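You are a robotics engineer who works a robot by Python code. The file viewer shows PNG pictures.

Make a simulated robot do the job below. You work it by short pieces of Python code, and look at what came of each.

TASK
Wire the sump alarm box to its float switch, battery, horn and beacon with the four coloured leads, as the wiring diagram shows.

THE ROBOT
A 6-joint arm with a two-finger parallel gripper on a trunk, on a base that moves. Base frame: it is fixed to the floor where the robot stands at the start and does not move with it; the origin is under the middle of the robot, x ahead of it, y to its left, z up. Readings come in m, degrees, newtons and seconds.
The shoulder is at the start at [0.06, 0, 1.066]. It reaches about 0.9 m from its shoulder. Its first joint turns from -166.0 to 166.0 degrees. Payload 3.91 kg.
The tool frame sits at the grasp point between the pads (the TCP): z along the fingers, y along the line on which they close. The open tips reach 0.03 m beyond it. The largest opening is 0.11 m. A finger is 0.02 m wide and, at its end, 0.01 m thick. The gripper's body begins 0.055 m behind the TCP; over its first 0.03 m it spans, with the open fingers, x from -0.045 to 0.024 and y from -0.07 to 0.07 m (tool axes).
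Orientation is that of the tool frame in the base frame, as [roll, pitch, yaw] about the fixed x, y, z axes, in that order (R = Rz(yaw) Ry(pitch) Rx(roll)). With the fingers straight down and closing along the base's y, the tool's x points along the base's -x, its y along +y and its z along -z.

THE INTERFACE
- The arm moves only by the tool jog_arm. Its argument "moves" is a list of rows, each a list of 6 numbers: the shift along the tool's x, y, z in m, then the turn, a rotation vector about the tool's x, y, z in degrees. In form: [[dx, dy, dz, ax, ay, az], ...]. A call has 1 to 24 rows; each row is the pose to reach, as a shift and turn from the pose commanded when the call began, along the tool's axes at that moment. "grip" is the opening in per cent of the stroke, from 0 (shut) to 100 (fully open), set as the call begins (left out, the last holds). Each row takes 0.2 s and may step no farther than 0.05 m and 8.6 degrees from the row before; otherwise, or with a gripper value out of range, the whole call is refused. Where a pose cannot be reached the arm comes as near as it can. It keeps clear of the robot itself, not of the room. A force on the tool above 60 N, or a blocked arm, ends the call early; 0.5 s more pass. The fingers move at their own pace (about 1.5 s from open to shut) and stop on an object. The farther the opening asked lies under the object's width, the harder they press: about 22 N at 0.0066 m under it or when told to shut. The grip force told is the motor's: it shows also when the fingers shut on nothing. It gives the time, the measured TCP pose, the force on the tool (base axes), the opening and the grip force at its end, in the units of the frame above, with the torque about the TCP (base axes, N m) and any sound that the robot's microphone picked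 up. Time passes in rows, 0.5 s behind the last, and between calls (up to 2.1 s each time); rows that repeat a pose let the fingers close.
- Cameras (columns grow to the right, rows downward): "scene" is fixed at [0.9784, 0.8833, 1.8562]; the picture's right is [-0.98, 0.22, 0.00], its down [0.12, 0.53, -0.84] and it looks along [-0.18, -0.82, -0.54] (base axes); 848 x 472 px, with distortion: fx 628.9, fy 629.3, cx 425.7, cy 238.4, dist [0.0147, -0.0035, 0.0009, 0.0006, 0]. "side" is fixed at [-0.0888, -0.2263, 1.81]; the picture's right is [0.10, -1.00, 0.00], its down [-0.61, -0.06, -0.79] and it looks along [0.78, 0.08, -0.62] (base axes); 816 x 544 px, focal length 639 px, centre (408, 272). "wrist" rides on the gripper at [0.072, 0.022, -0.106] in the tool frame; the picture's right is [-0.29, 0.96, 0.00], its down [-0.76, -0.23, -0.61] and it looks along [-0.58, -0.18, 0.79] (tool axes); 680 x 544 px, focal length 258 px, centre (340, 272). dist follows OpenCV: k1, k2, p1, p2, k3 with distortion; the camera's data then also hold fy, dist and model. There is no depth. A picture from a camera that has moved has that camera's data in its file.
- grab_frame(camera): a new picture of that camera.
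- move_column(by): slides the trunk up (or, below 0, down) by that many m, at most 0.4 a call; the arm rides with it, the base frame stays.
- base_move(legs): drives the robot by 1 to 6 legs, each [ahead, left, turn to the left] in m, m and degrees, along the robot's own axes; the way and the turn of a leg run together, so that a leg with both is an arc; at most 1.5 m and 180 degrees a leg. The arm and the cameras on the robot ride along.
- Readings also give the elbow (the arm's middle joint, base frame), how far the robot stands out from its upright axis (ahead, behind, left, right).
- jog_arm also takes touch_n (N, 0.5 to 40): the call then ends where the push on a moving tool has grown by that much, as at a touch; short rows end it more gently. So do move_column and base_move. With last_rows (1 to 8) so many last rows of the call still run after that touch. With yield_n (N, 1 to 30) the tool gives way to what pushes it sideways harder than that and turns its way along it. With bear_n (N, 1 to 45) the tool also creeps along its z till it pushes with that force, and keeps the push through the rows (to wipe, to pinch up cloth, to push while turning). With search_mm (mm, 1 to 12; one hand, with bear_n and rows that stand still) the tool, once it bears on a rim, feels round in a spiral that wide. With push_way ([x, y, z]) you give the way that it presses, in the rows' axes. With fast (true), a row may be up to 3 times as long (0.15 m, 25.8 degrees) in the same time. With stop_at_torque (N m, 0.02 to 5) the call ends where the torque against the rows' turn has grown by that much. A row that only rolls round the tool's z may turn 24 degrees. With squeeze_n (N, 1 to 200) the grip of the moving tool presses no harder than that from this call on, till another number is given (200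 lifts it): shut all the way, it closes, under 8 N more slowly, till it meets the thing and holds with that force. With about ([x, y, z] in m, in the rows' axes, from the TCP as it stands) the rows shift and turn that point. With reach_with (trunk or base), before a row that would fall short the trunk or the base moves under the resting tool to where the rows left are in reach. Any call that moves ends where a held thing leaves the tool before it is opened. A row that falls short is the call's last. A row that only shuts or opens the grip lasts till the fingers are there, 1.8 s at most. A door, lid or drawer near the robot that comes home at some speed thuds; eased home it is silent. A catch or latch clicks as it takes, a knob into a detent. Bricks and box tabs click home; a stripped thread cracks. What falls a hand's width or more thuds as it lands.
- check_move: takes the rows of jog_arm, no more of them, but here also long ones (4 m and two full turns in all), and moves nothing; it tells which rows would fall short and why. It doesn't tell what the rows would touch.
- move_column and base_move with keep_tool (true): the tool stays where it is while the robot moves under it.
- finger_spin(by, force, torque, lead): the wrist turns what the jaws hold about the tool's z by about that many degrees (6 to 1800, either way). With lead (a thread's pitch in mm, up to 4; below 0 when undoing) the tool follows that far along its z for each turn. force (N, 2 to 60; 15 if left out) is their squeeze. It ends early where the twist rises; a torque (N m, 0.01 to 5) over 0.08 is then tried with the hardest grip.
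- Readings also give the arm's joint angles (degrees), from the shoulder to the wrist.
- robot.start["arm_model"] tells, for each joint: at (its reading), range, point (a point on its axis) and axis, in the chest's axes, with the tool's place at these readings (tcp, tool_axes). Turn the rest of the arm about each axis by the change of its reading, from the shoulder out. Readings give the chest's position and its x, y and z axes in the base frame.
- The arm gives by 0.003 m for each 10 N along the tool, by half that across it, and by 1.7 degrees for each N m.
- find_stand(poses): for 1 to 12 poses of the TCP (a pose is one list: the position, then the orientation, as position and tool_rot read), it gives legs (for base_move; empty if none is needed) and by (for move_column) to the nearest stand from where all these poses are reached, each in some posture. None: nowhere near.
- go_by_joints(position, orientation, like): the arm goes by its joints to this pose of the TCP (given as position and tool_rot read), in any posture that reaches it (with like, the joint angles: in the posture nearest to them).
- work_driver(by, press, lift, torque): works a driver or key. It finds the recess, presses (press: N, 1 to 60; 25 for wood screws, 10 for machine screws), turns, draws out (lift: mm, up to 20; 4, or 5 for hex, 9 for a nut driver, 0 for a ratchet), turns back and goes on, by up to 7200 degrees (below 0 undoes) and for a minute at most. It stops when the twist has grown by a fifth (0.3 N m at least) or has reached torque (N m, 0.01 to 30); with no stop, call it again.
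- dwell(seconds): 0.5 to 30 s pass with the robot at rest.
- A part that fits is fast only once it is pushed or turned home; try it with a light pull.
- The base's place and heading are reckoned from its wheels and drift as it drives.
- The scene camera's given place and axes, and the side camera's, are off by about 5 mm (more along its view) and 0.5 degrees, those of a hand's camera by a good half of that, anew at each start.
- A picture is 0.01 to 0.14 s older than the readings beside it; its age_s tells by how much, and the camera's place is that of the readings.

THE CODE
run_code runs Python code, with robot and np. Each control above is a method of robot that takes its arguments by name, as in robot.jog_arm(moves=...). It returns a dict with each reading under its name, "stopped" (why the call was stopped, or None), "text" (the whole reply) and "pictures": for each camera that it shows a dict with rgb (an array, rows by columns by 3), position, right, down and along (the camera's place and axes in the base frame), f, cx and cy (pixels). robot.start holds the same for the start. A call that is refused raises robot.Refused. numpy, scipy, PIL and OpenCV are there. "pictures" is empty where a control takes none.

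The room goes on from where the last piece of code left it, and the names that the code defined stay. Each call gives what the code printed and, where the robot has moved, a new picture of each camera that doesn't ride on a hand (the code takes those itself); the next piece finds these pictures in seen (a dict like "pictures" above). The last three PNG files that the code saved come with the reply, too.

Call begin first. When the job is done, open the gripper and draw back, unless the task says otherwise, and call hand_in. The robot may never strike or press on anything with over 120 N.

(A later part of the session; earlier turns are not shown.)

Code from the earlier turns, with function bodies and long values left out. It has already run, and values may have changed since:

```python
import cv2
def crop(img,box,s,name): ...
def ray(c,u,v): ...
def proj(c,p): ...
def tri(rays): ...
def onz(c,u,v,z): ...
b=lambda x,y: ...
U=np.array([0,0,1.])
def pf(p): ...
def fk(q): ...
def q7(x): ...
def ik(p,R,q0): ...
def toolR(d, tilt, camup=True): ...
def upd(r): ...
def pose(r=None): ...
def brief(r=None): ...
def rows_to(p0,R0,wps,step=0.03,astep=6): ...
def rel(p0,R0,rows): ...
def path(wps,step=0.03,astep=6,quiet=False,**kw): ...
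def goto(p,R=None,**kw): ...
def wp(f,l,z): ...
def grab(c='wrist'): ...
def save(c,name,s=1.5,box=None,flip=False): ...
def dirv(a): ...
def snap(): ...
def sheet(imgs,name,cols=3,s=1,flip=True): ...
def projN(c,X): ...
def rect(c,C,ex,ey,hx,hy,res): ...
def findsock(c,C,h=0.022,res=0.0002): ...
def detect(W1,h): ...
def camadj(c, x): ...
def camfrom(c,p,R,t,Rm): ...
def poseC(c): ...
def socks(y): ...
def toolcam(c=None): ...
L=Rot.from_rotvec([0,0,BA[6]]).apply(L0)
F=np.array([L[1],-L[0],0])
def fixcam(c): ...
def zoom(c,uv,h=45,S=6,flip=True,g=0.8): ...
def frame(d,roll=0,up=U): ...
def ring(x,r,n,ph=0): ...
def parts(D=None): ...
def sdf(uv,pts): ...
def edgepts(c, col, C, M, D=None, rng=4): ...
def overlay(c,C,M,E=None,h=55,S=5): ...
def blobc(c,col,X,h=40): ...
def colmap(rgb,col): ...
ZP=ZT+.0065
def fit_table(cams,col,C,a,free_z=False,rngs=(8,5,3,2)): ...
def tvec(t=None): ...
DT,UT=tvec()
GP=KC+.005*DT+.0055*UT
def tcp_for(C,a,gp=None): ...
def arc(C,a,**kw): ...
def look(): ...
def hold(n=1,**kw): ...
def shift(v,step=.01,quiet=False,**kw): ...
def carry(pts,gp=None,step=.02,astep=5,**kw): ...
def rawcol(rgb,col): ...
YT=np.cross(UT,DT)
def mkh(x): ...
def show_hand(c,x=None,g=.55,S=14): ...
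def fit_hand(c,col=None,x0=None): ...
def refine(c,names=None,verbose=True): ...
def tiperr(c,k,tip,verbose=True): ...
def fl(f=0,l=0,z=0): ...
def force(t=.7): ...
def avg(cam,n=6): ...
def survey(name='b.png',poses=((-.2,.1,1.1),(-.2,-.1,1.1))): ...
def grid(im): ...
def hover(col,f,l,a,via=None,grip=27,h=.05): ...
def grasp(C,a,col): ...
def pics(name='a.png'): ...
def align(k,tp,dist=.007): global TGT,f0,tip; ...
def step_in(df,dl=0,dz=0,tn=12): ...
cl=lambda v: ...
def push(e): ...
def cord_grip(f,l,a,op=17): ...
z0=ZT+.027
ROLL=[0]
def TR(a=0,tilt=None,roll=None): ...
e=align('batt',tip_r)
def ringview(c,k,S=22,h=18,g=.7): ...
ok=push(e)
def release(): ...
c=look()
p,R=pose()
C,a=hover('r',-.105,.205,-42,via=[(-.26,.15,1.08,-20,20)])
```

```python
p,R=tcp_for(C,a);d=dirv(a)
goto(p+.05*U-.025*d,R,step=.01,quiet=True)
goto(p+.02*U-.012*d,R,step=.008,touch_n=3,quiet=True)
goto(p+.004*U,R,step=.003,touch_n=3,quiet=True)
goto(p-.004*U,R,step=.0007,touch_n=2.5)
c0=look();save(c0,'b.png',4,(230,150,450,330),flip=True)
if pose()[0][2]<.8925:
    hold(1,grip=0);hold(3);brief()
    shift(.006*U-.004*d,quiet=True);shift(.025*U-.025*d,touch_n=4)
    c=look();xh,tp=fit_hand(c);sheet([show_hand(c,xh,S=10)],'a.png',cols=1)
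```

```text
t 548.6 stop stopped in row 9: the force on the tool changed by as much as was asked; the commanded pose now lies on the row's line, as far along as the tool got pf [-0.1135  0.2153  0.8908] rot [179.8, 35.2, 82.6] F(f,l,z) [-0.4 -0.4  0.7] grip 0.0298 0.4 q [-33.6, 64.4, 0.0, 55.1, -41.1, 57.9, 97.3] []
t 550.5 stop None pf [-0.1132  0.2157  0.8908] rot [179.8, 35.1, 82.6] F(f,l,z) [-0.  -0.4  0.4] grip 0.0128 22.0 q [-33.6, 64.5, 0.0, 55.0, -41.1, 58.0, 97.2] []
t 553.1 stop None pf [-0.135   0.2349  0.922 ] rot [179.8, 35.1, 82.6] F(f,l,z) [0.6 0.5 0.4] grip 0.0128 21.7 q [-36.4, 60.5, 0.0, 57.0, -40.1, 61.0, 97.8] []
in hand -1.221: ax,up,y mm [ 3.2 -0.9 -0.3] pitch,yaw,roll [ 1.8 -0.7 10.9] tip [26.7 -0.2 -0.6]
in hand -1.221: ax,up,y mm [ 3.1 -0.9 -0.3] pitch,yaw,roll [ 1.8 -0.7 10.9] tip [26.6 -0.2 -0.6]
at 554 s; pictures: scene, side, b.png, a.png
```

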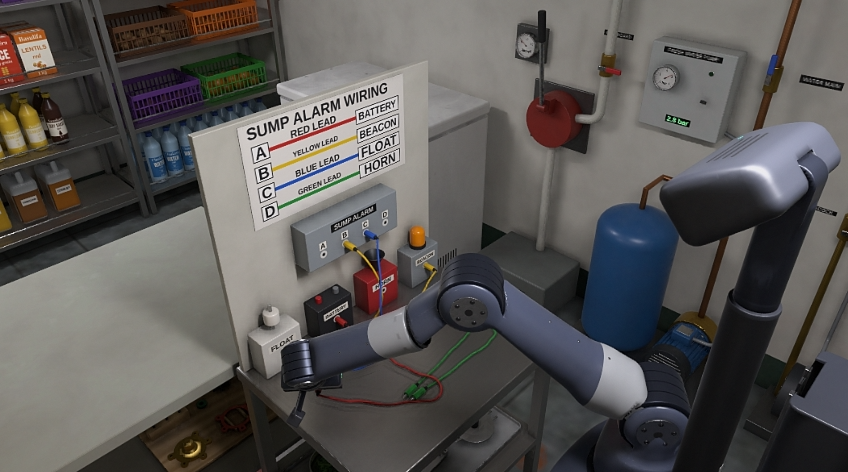

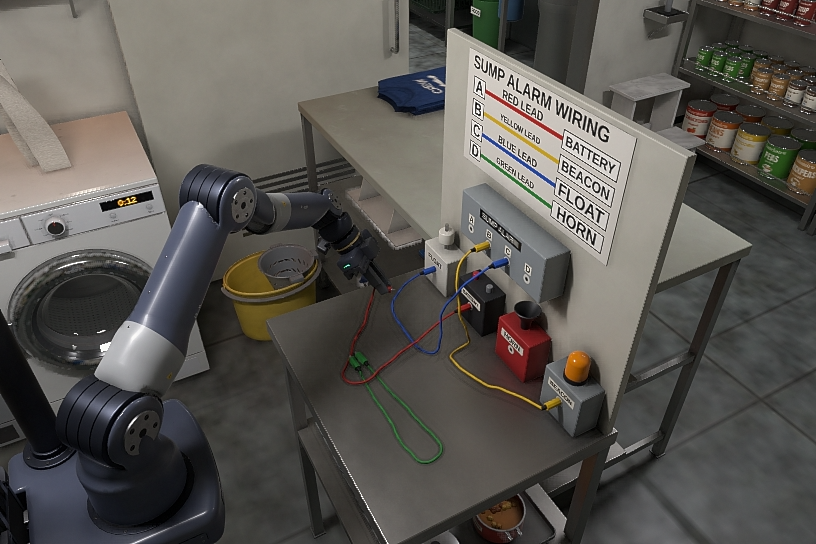

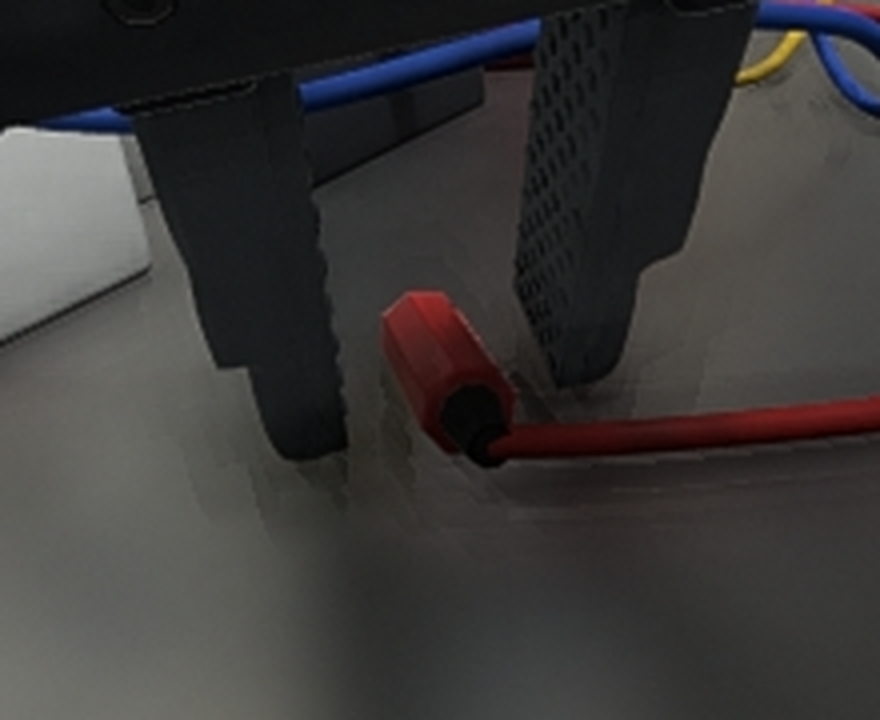

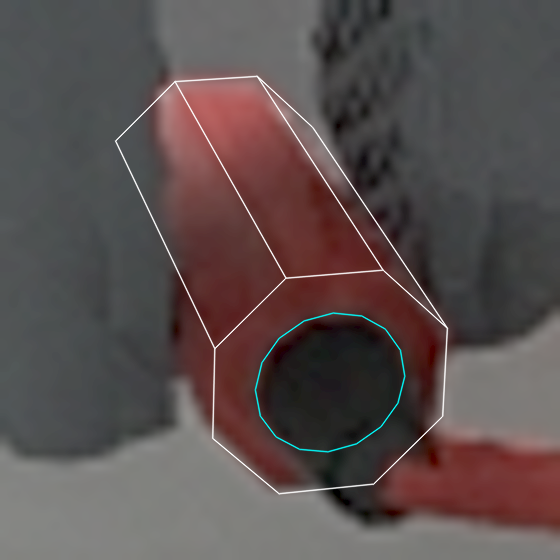

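```python
carry([(-.2,.24,.08,-35),(-.24,.2,.22,-10),(-.2,.12,.27,0)],step=.012,astep=4)
pics('b.png')
carry([(-.075,.09,.242,0)],step=.012)
pics()
c=look();xh,tp=fit_hand(c);save(c,'c.png',flip=True)
```

```text
t 561.0 stop None pf [-0.2134  0.1208  1.1557] rot [180.0, 34.9, 124.3] F(f,l,z) [-0.2  0.9  0.1] grip 0.0128 22.0 q [-23.0, 16.8, 0.0, 85.4, -18.2, 46.5, 32.2] []
t 563.9 stop None pf [-0.0883  0.09    1.1279] rot [-179.4, 35.1, 125.0] F(f,l,z) [-0.3  0.4 -1.1] grip 0.0128 22.5 q [-14.3, 34.3, 0.0, 65.9, -11.7, 46.1, 19.6] []
in hand -1.342: ax,up,y mm [ 1.5 -0.5  0.3] pitch,yaw,roll [-1.   0.6 17.7] tip [25.  -0.9  0.5]
in hand -1.341: ax,up,y mm [ 1.4 -0.5  0.3] pitch,yaw,roll [-1.   0.6 17.7] tip [24.9 -0.9  0.6]
at 564 s; pictures: scene, side, b.png, a.png, c.png
```

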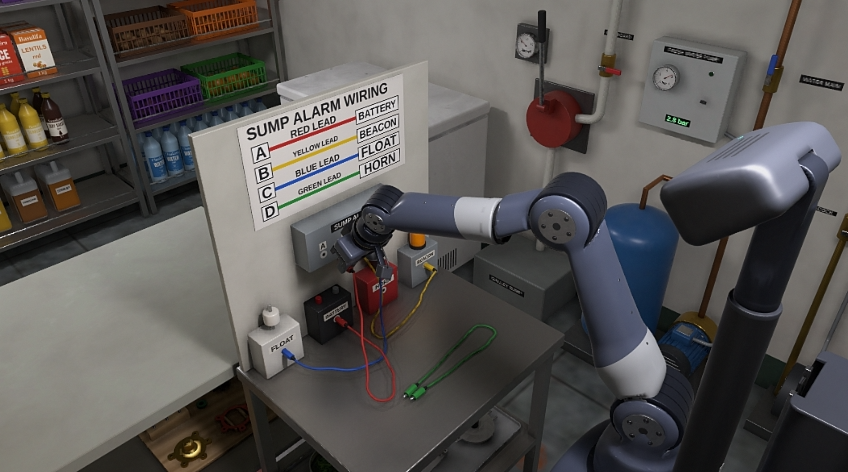

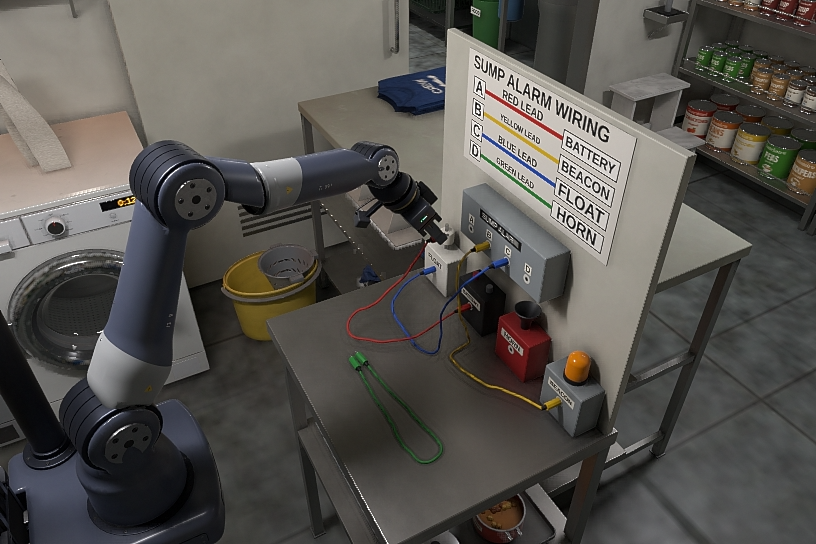

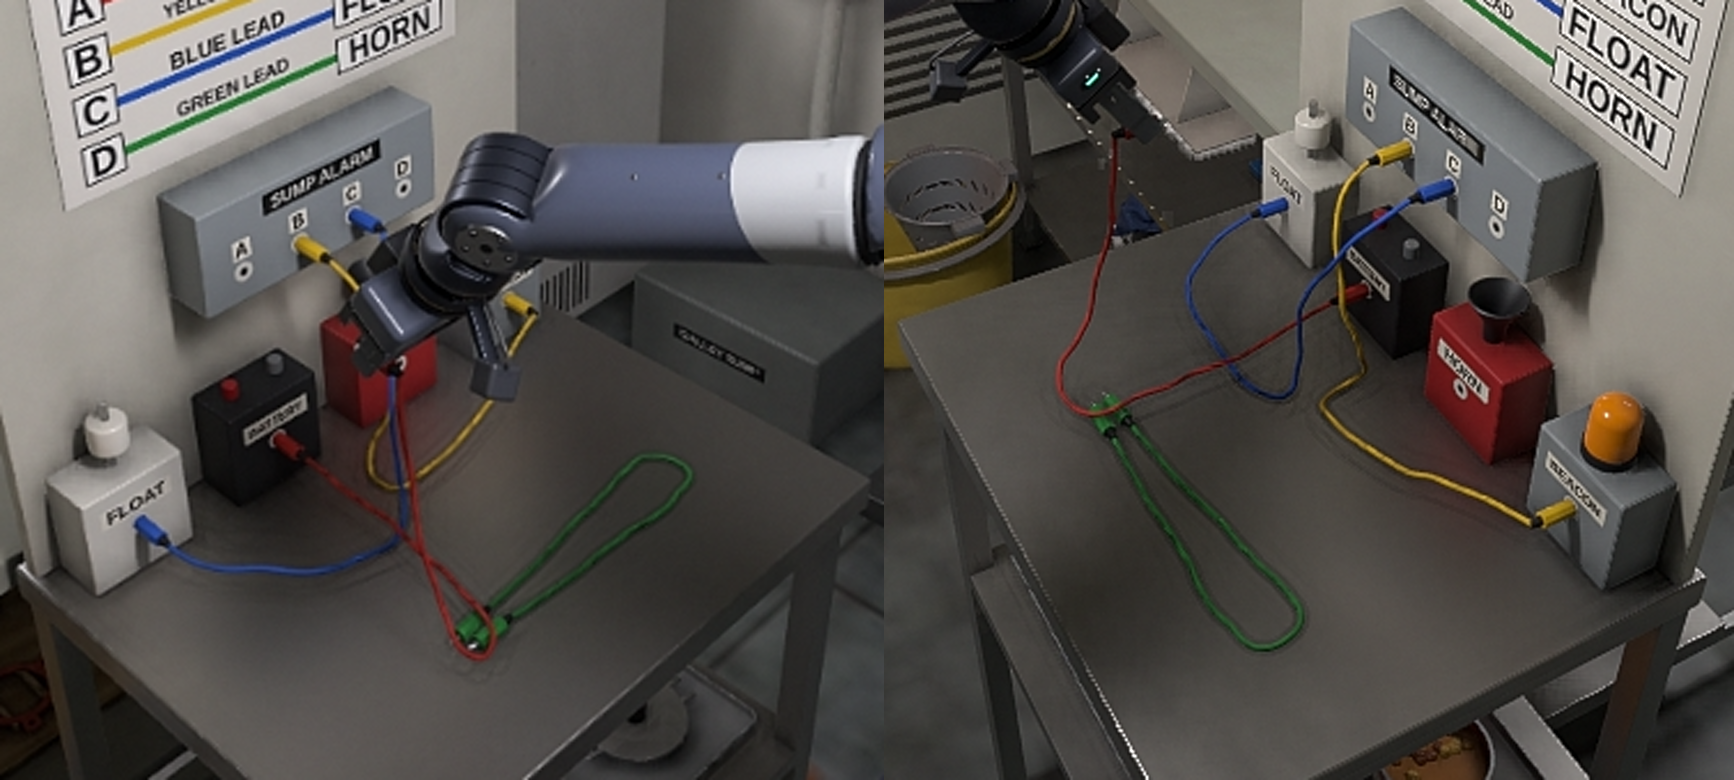

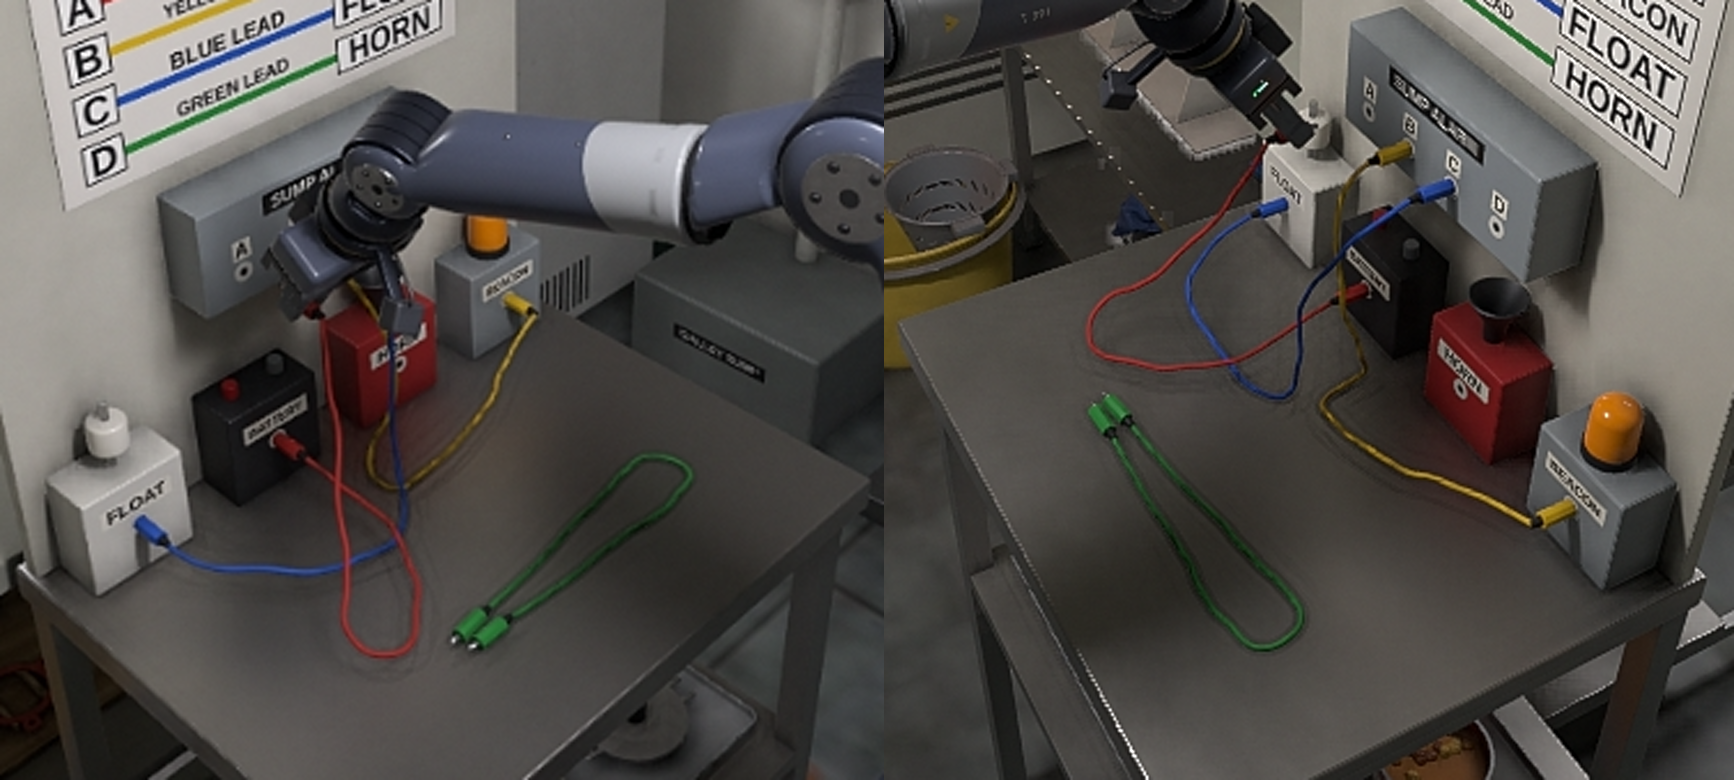

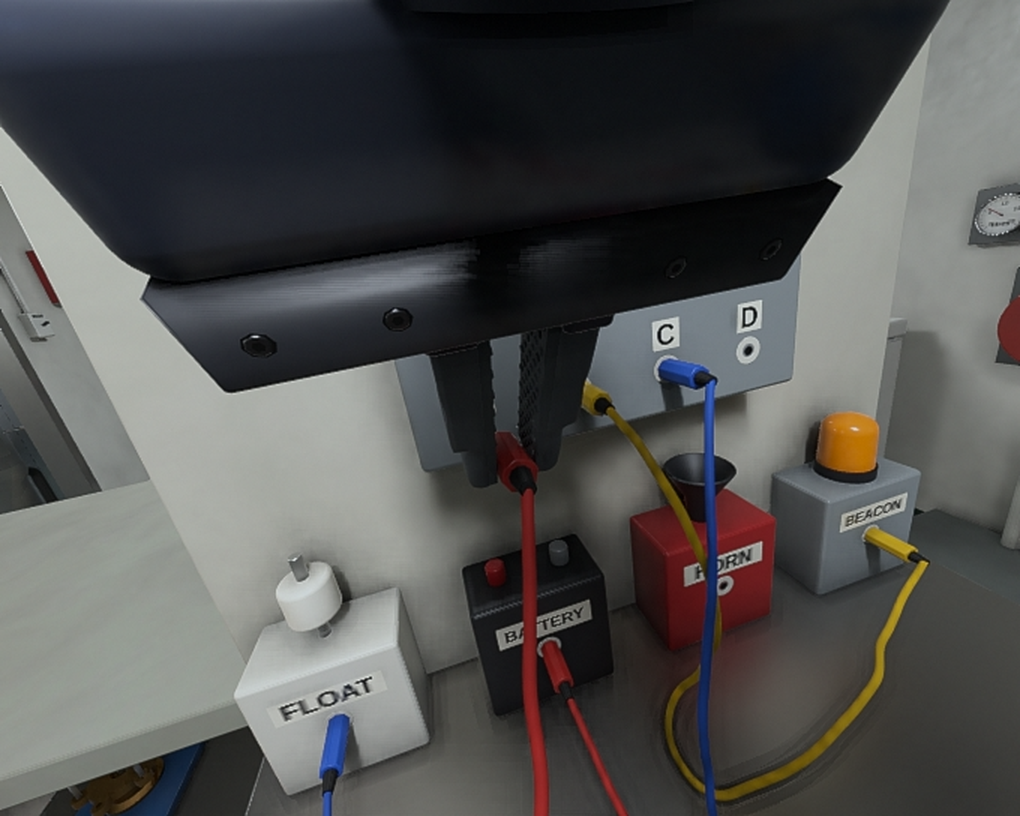

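```python
e=align('A',GP+.0246*DT+.0002*UT+.0003*YT)
ok=push(e);print(ok)
```

```text
refine ['D'] d(f,l,z) mm [-0.2 -0.3  0.4] cost 0.3
tip - socket (f,l,z) mm [-16.3   0.   -0.2] axis yaw -0.3 pitch 0.1
refine ['D', 'horn'] d(f,l,z) mm [-0.1 -0.4 -0.3] cost 1.1
tip - socket (f,l,z) mm [-5.7 -0.7  0.2] axis yaw -0.3 pitch 0.0
refine ['D', 'horn'] d(f,l,z) mm [ 0.1 -0.5  0.2] cost 0.7
tip - socket (f,l,z) mm [-6.5  0.7  0.2] axis yaw -0.3 pitch 0.1
tip [-0.1  0.7 -0.1] F [ 0.1  0.7 -1.5] []
tip [1.2 0.1 0.1] F [-2.3 -2.4 -1.7] []
tip [ 2.5 -0.   0.1] F [-3.2 -1.5 -0.5] []
tip [ 3.5 -0.1 -0.1] F [-5.1 -2.1  0. ] []
tip [ 4.  0. -0.] F [-7.   0.2 -1.6] []
tip [ 4.8 -0.1 -0. ] F [-9.6 -2.5 -0.7] []
tip [5.3 0.2 0.1] F [-11.4  -0.   -1.6] []
tip [ 6.  -0.2 -0. ] F [-13.3   0.6  -0.2] []
tip [ 8.9 -0.   0.1] F [-8.7 -0.5  0.3] ['heard: snap']
tip [10.1 -0.4  0. ] F [-13.5  -1.4  -1.8] []
ease
tip [ 9.6 -0.1  0.1] F [-6.5  0.3 -0.2] []
tip [ 9.6 -0.1 -0.1] F [1.5 1.5 0.3] []
tip [10.  -0.3 -0.1] F [3.9 0.5 0.4] []
tip [ 9.6 -0.   0. ] F [ 0.6 -1.8  0.6] []
True
at 595 s; pictures: scene, side, a.png
```

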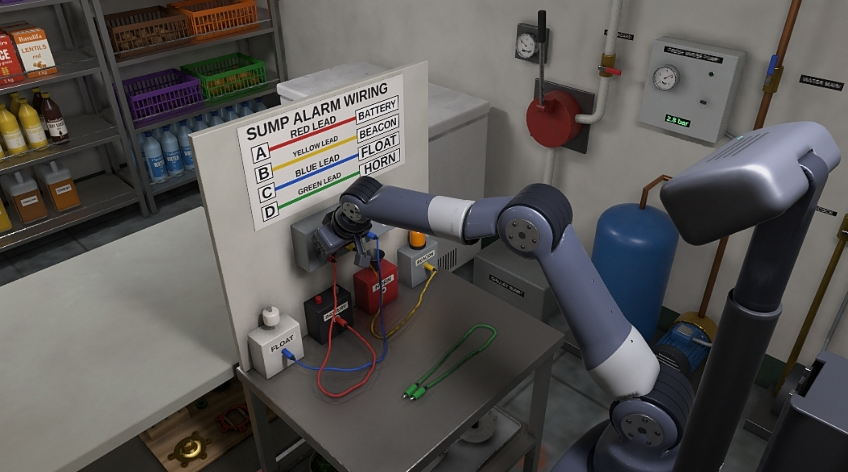

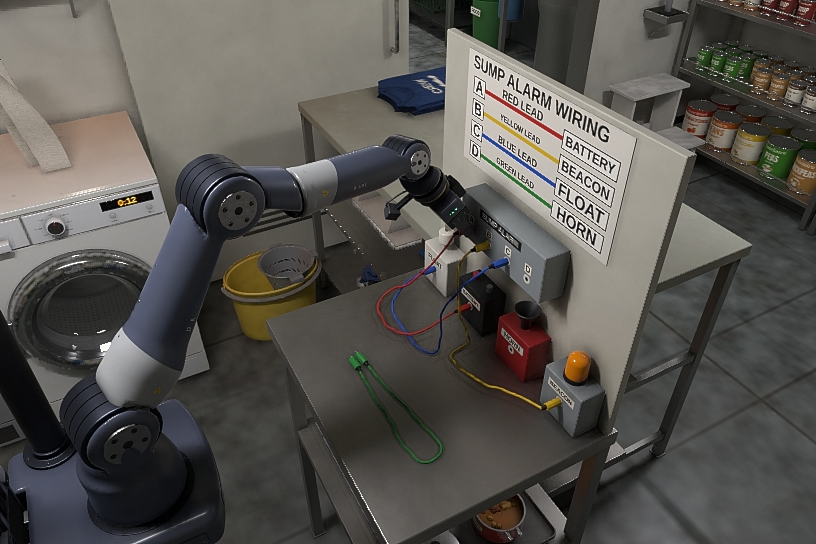

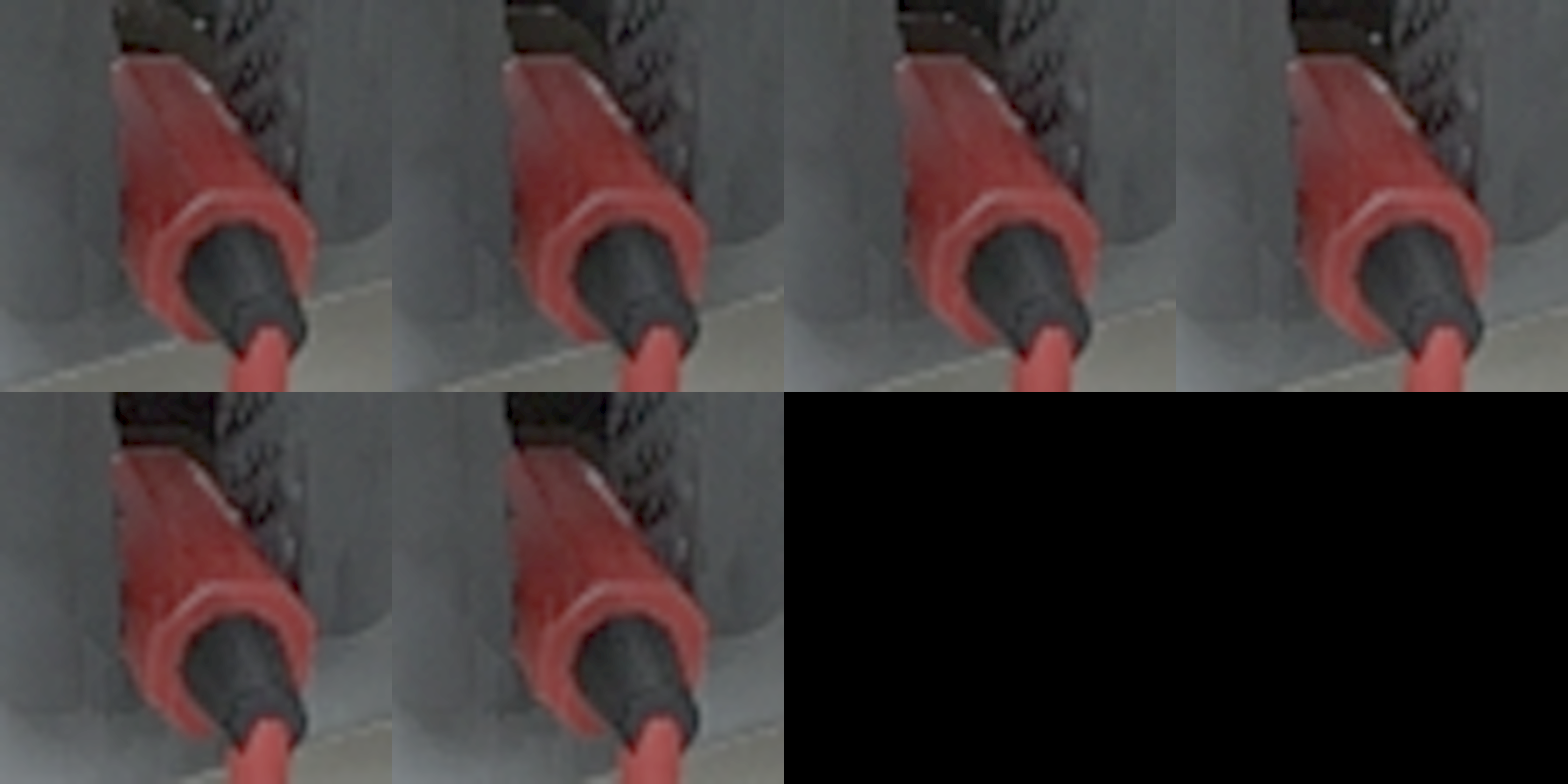

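```python
release()
c=look();save(c,'a.png',flip=True)
path([(wp(-.22,.08,1.2),TR(20,20)),(wp(-.28,.08,1.08),TR(90,0)),(wp(-.262,.1,z0+.07),TR(90,0))],grip=60)
c=look();im,X=rect(c,wp(-.26,.07,ZP),-L,-F,.08,.05,.00015);cv2.drawMarker(im,(533,333),(255,255,255),cv2.MARKER_CROSS,20);save(im,'b.png',1);save(c,'c.png',flip=True)
```

```text
t 599.1 stop None pf [-0.0782  0.0904  1.1953] rot [-180.0, 35.0, 124.1] F(f,l,z) [0.9 0.7 0.9] grip 0.0307 0.0 q [-14.1, 34.2, 0.0, 54.4, -9.7, 57.6, 17.3] []
t 604.6 stop None pf [-0.2616  0.0988  0.9576] rot [179.7, 0.1, -145.2] F(f,l,z) [-0.5 -0.7 -0.1] grip 0.0659 0.0 q [-17.0, 36.7, 0.0, 87.3, 0.3, 56.2, -73.5] []
at 605 s; pictures: scene, side, a.png, b.png, c.png
```

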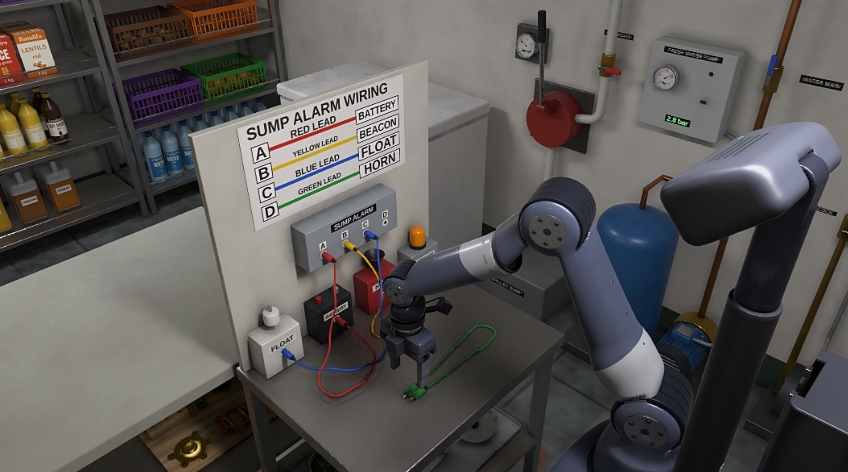

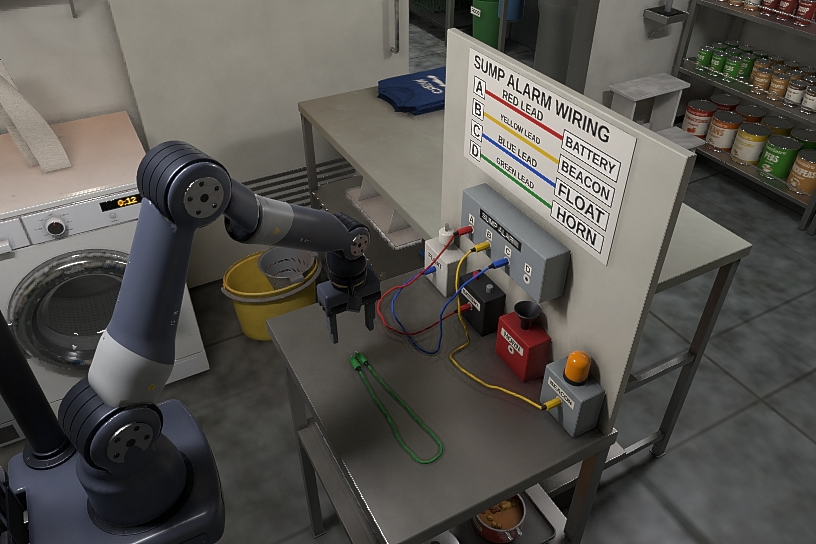

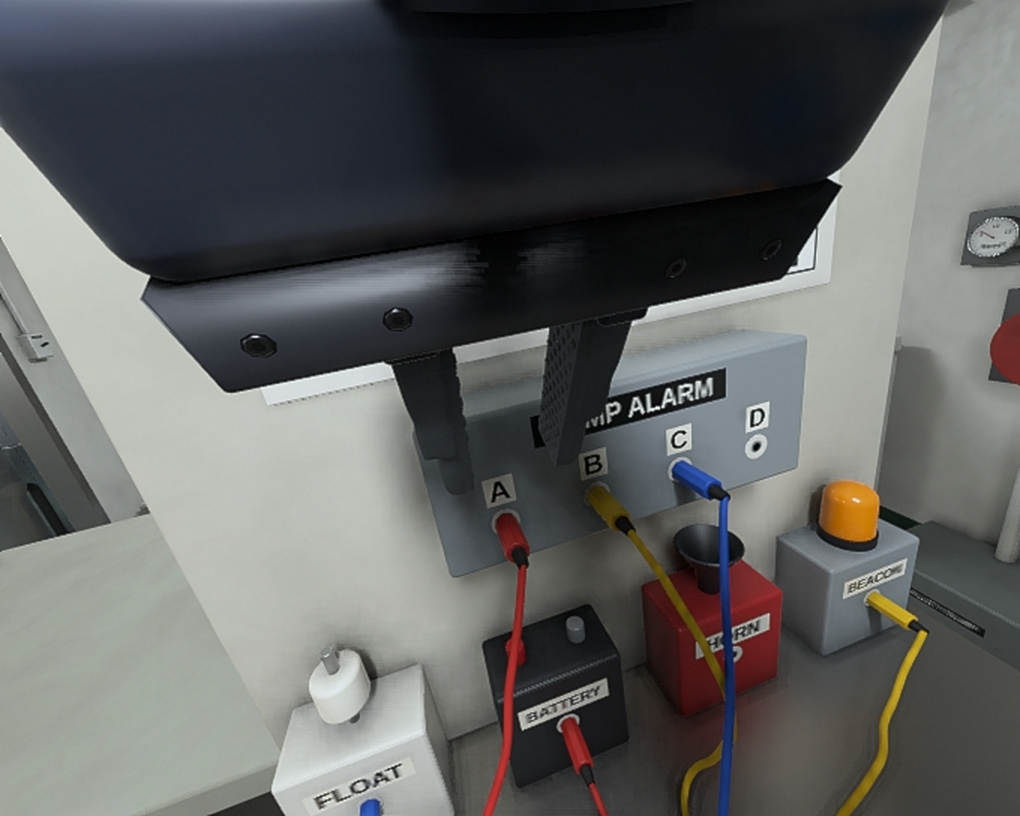

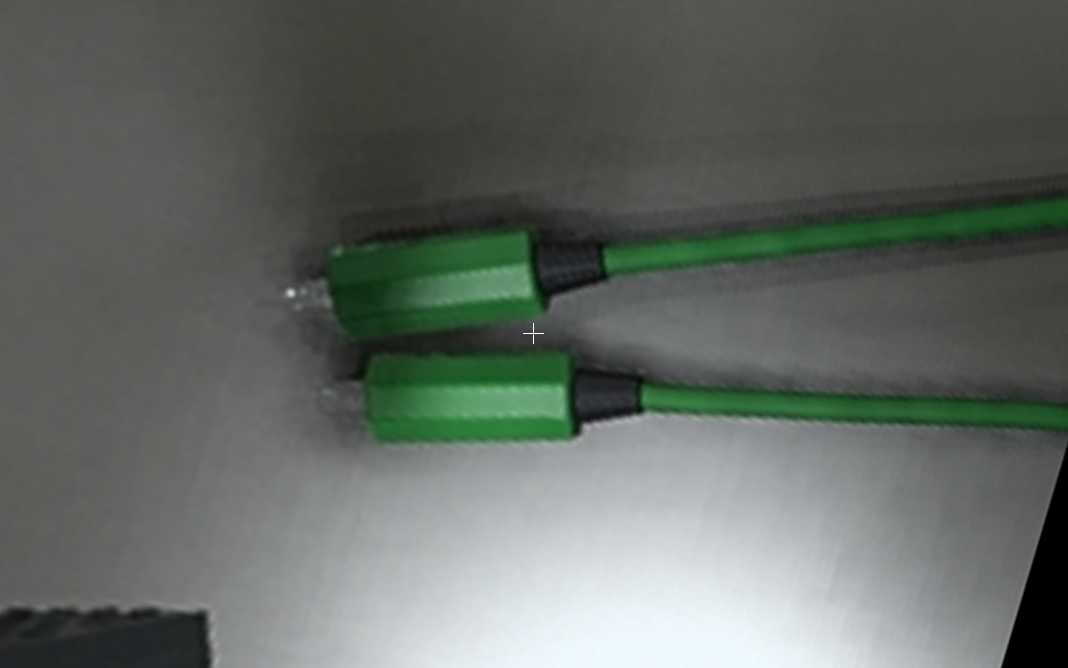

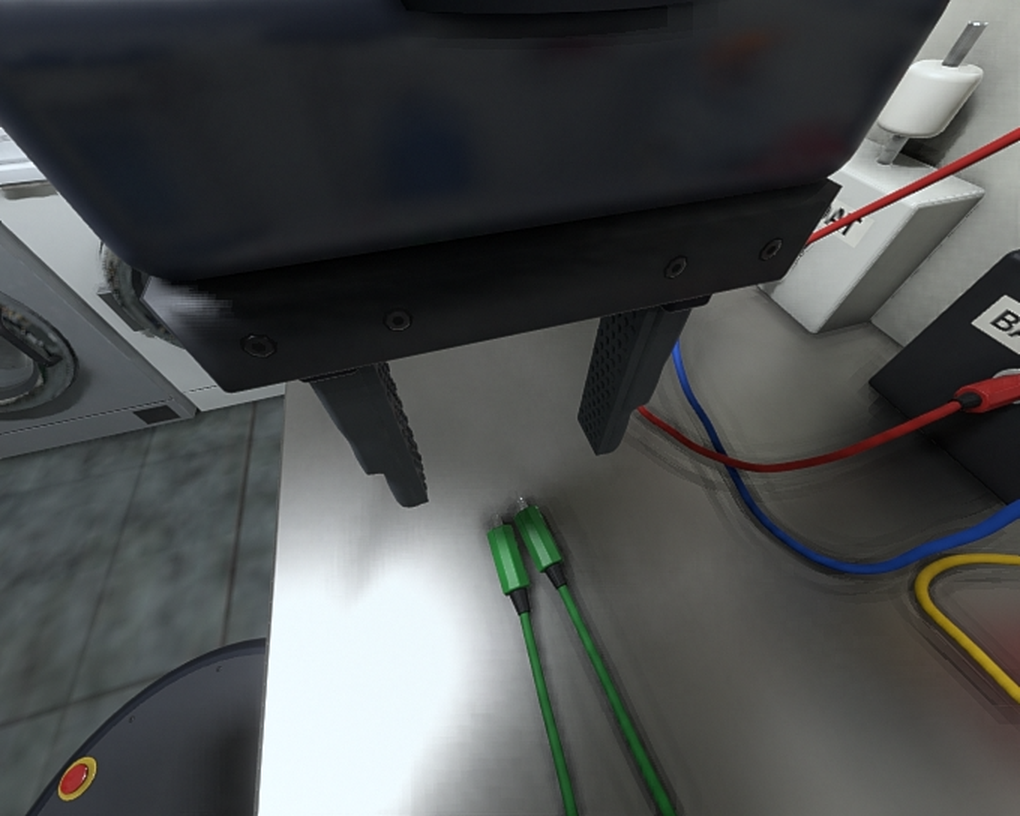

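```python
R=TR(90,0)
goto(wp(-.256,-.02,z0+.04),R,grip=0,step=.02,quiet=True);hold(2)
goto(wp(-.256,-.02,z0+.012),R,step=.008,touch_n=3,quiet=True)
c=look();save(c,'a.png',3,(200,130,480,400),flip=True)
goto(wp(-.256,-.02,z0+.0012),R,step=.0015,touch_n=2.5)
c=look();save(c,'b.png',3,(200,130,480,400),flip=True)
```

```text
t 611.7 stop None pf [-0.2565 -0.0213  0.8918] rot [-179.7, 0.2, -145.7] F(f,l,z) [ 0.2  0.1 -0.8] grip 0.0001 16.1 q [-1.8, 42.4, 0.0, 92.6, 0.2, 44.7, -88.0] []
at 612 s; pictures: scene, side, a.png, b.png
```

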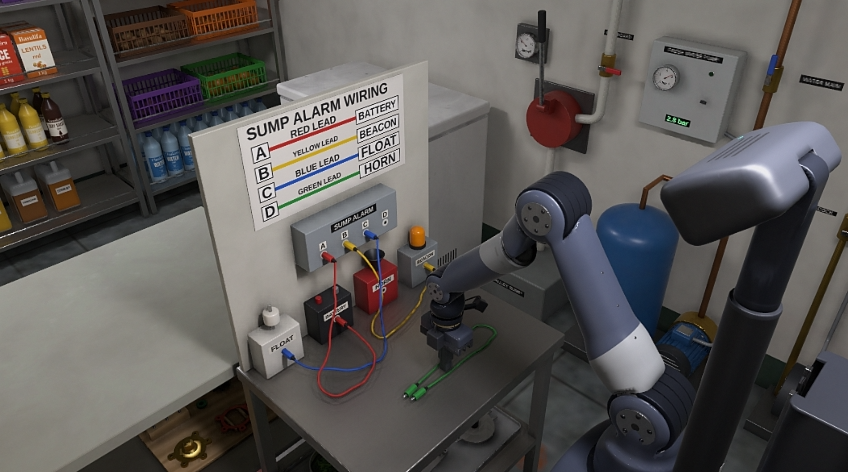

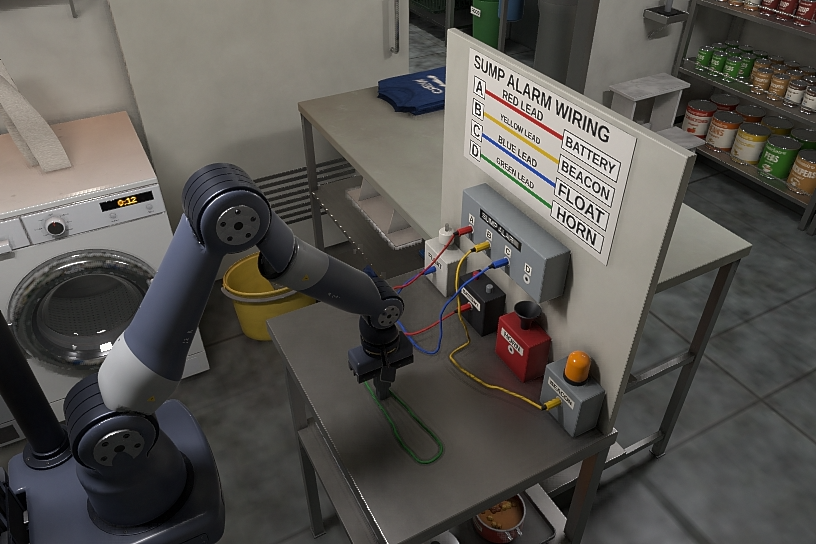

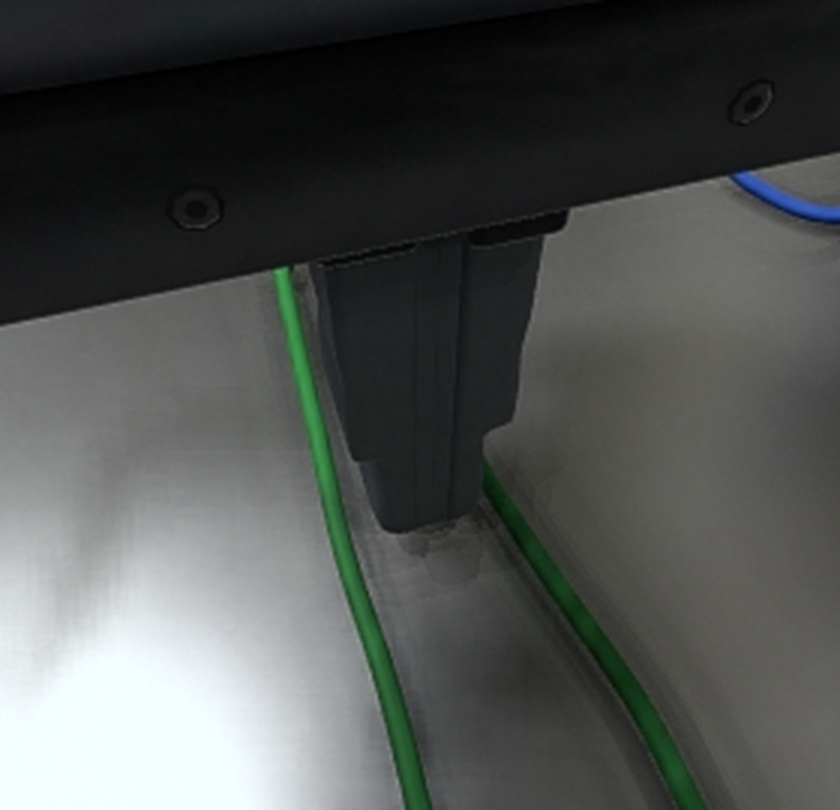

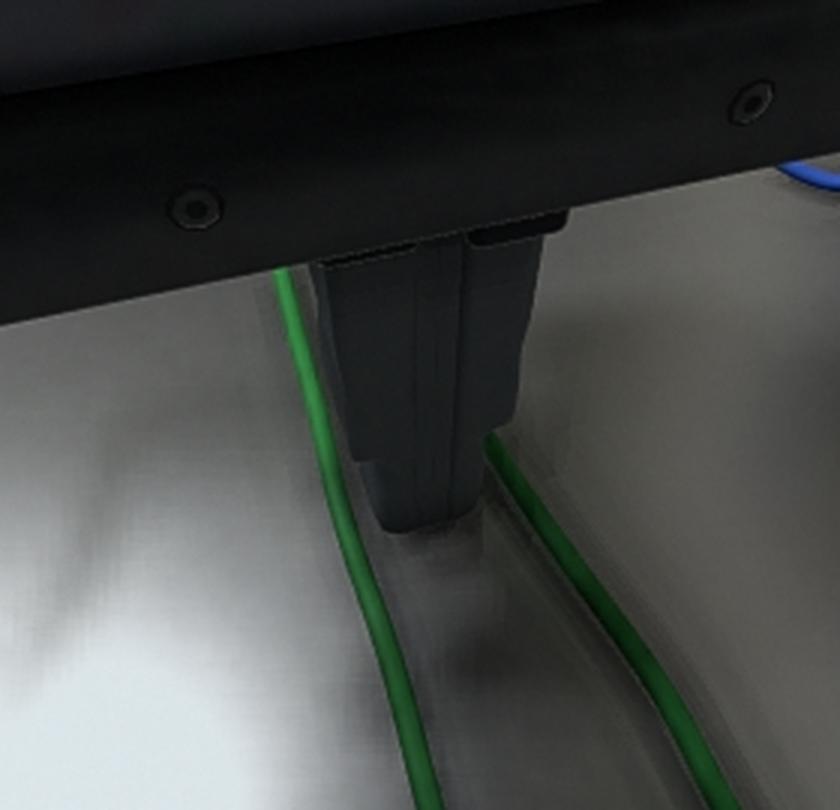

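```python
shift(-.003*U,step=.0006,touch_n=2.5)
shift(.0005*U,quiet=True)
shift(fl(-.004,.05,0),step=.005,grip=12,touch_n=5,quiet=True)
hold(1,grip=22);hold(1,grip=36)
hold(1,grip=15)
shift(fl(0,0,.03),step=.01,quiet=True)
goto(wp(-.262,.1,z0+.07),TR(90,0),grip=70)
c=look();im,X=rect(c,wp(-.26,.07,ZP),-L,-F,.08,.05,.00015);cv2.drawMarker(im,(533,333),(255,255,255),cv2.MARKER_CROSS,20);save(im,'b.png',1)
```

```text
t 614.0 stop stopped in row 6: the force on the tool changed by as much as was asked; the commanded pose now lies on the row's line, as far along as the tool got pf [-0.2555 -0.0203  0.8896] rot [-179.8, 0.2, -145.7] F(f,l,z) [ 0.7 -1.1  1.3] grip 0.0001 16.2 q [-1.8, 42.6, 0.0, 92.5, 0.1, 44.7, -88.0] []
t 615.9 stop stopped in row 5: the force on the tool changed by as much as was asked; the commanded pose now lies on the row's line, as far along as the tool got pf [-0.2555 -0.0068  0.8908] rot [179.9, -0.2, -145.7] F(f,l,z) [0.6 0.3 2.2] grip 0.0134 0.5 q [-3.7, 42.7, 0.0, 92.2, -0.3, 45.1, -85.8] []
t 620.6 stop None pf [-0.2616  0.0988  0.9583] rot [179.9, -0.3, -145.1] F(f,l,z) [ 0.2 -0.5  0.4] grip 0.0771 0.1 q [-17.3, 36.7, 0.0, 87.2, -0.3, 56.2, -72.9] []
at 621 s; pictures: scene, side, b.png
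```

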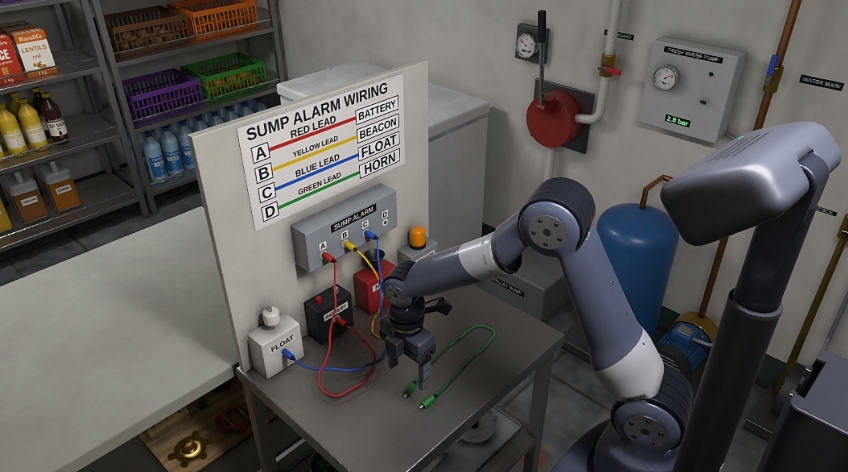

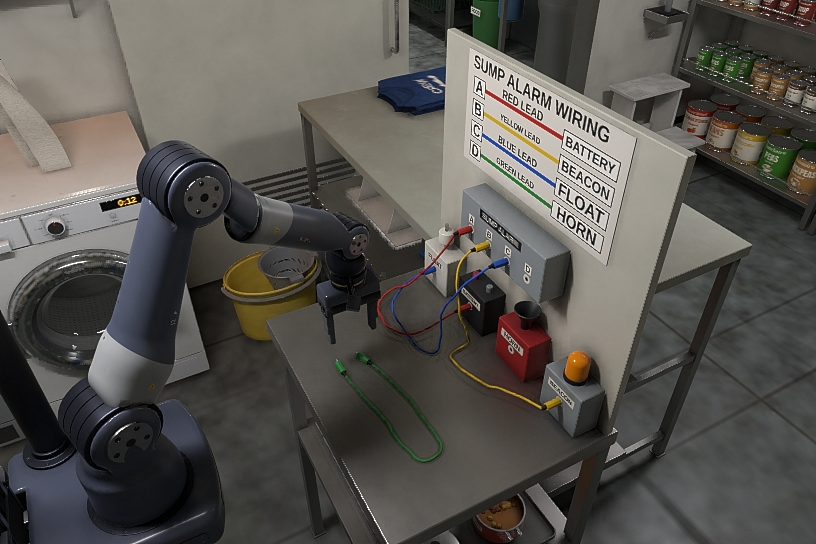

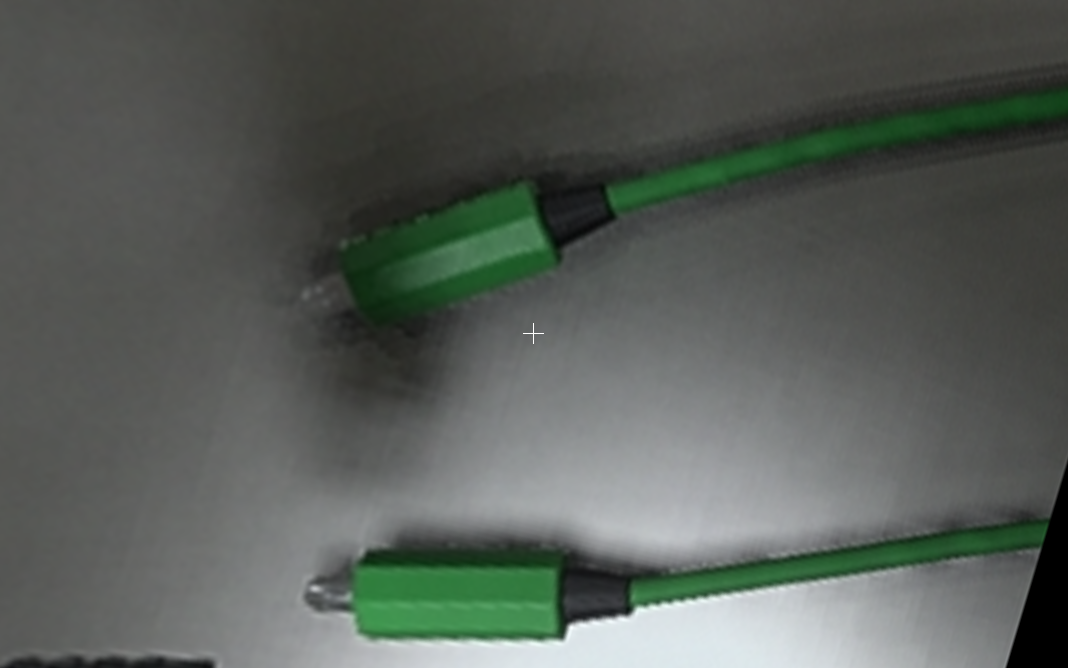

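```python
C,a=hover('g',-.299,.081,90)
```

```text
t 625.9 stop None pf [-0.2995  0.0688  0.9443] rot [179.8, 34.9, -145.7] F(f,l,z) [-1.1  1.2  0.3] grip 0.0298 0.0 q [2.1, 36.0, 0.0, 100.9, 44.9, 54.2, -122.6] []
g plug [-0.3008  0.0802  0.8692] ang 89.8 bias -0.61 rms 0.52 n 100
at 626 s; pictures: scene, side, a.png, b.png
```

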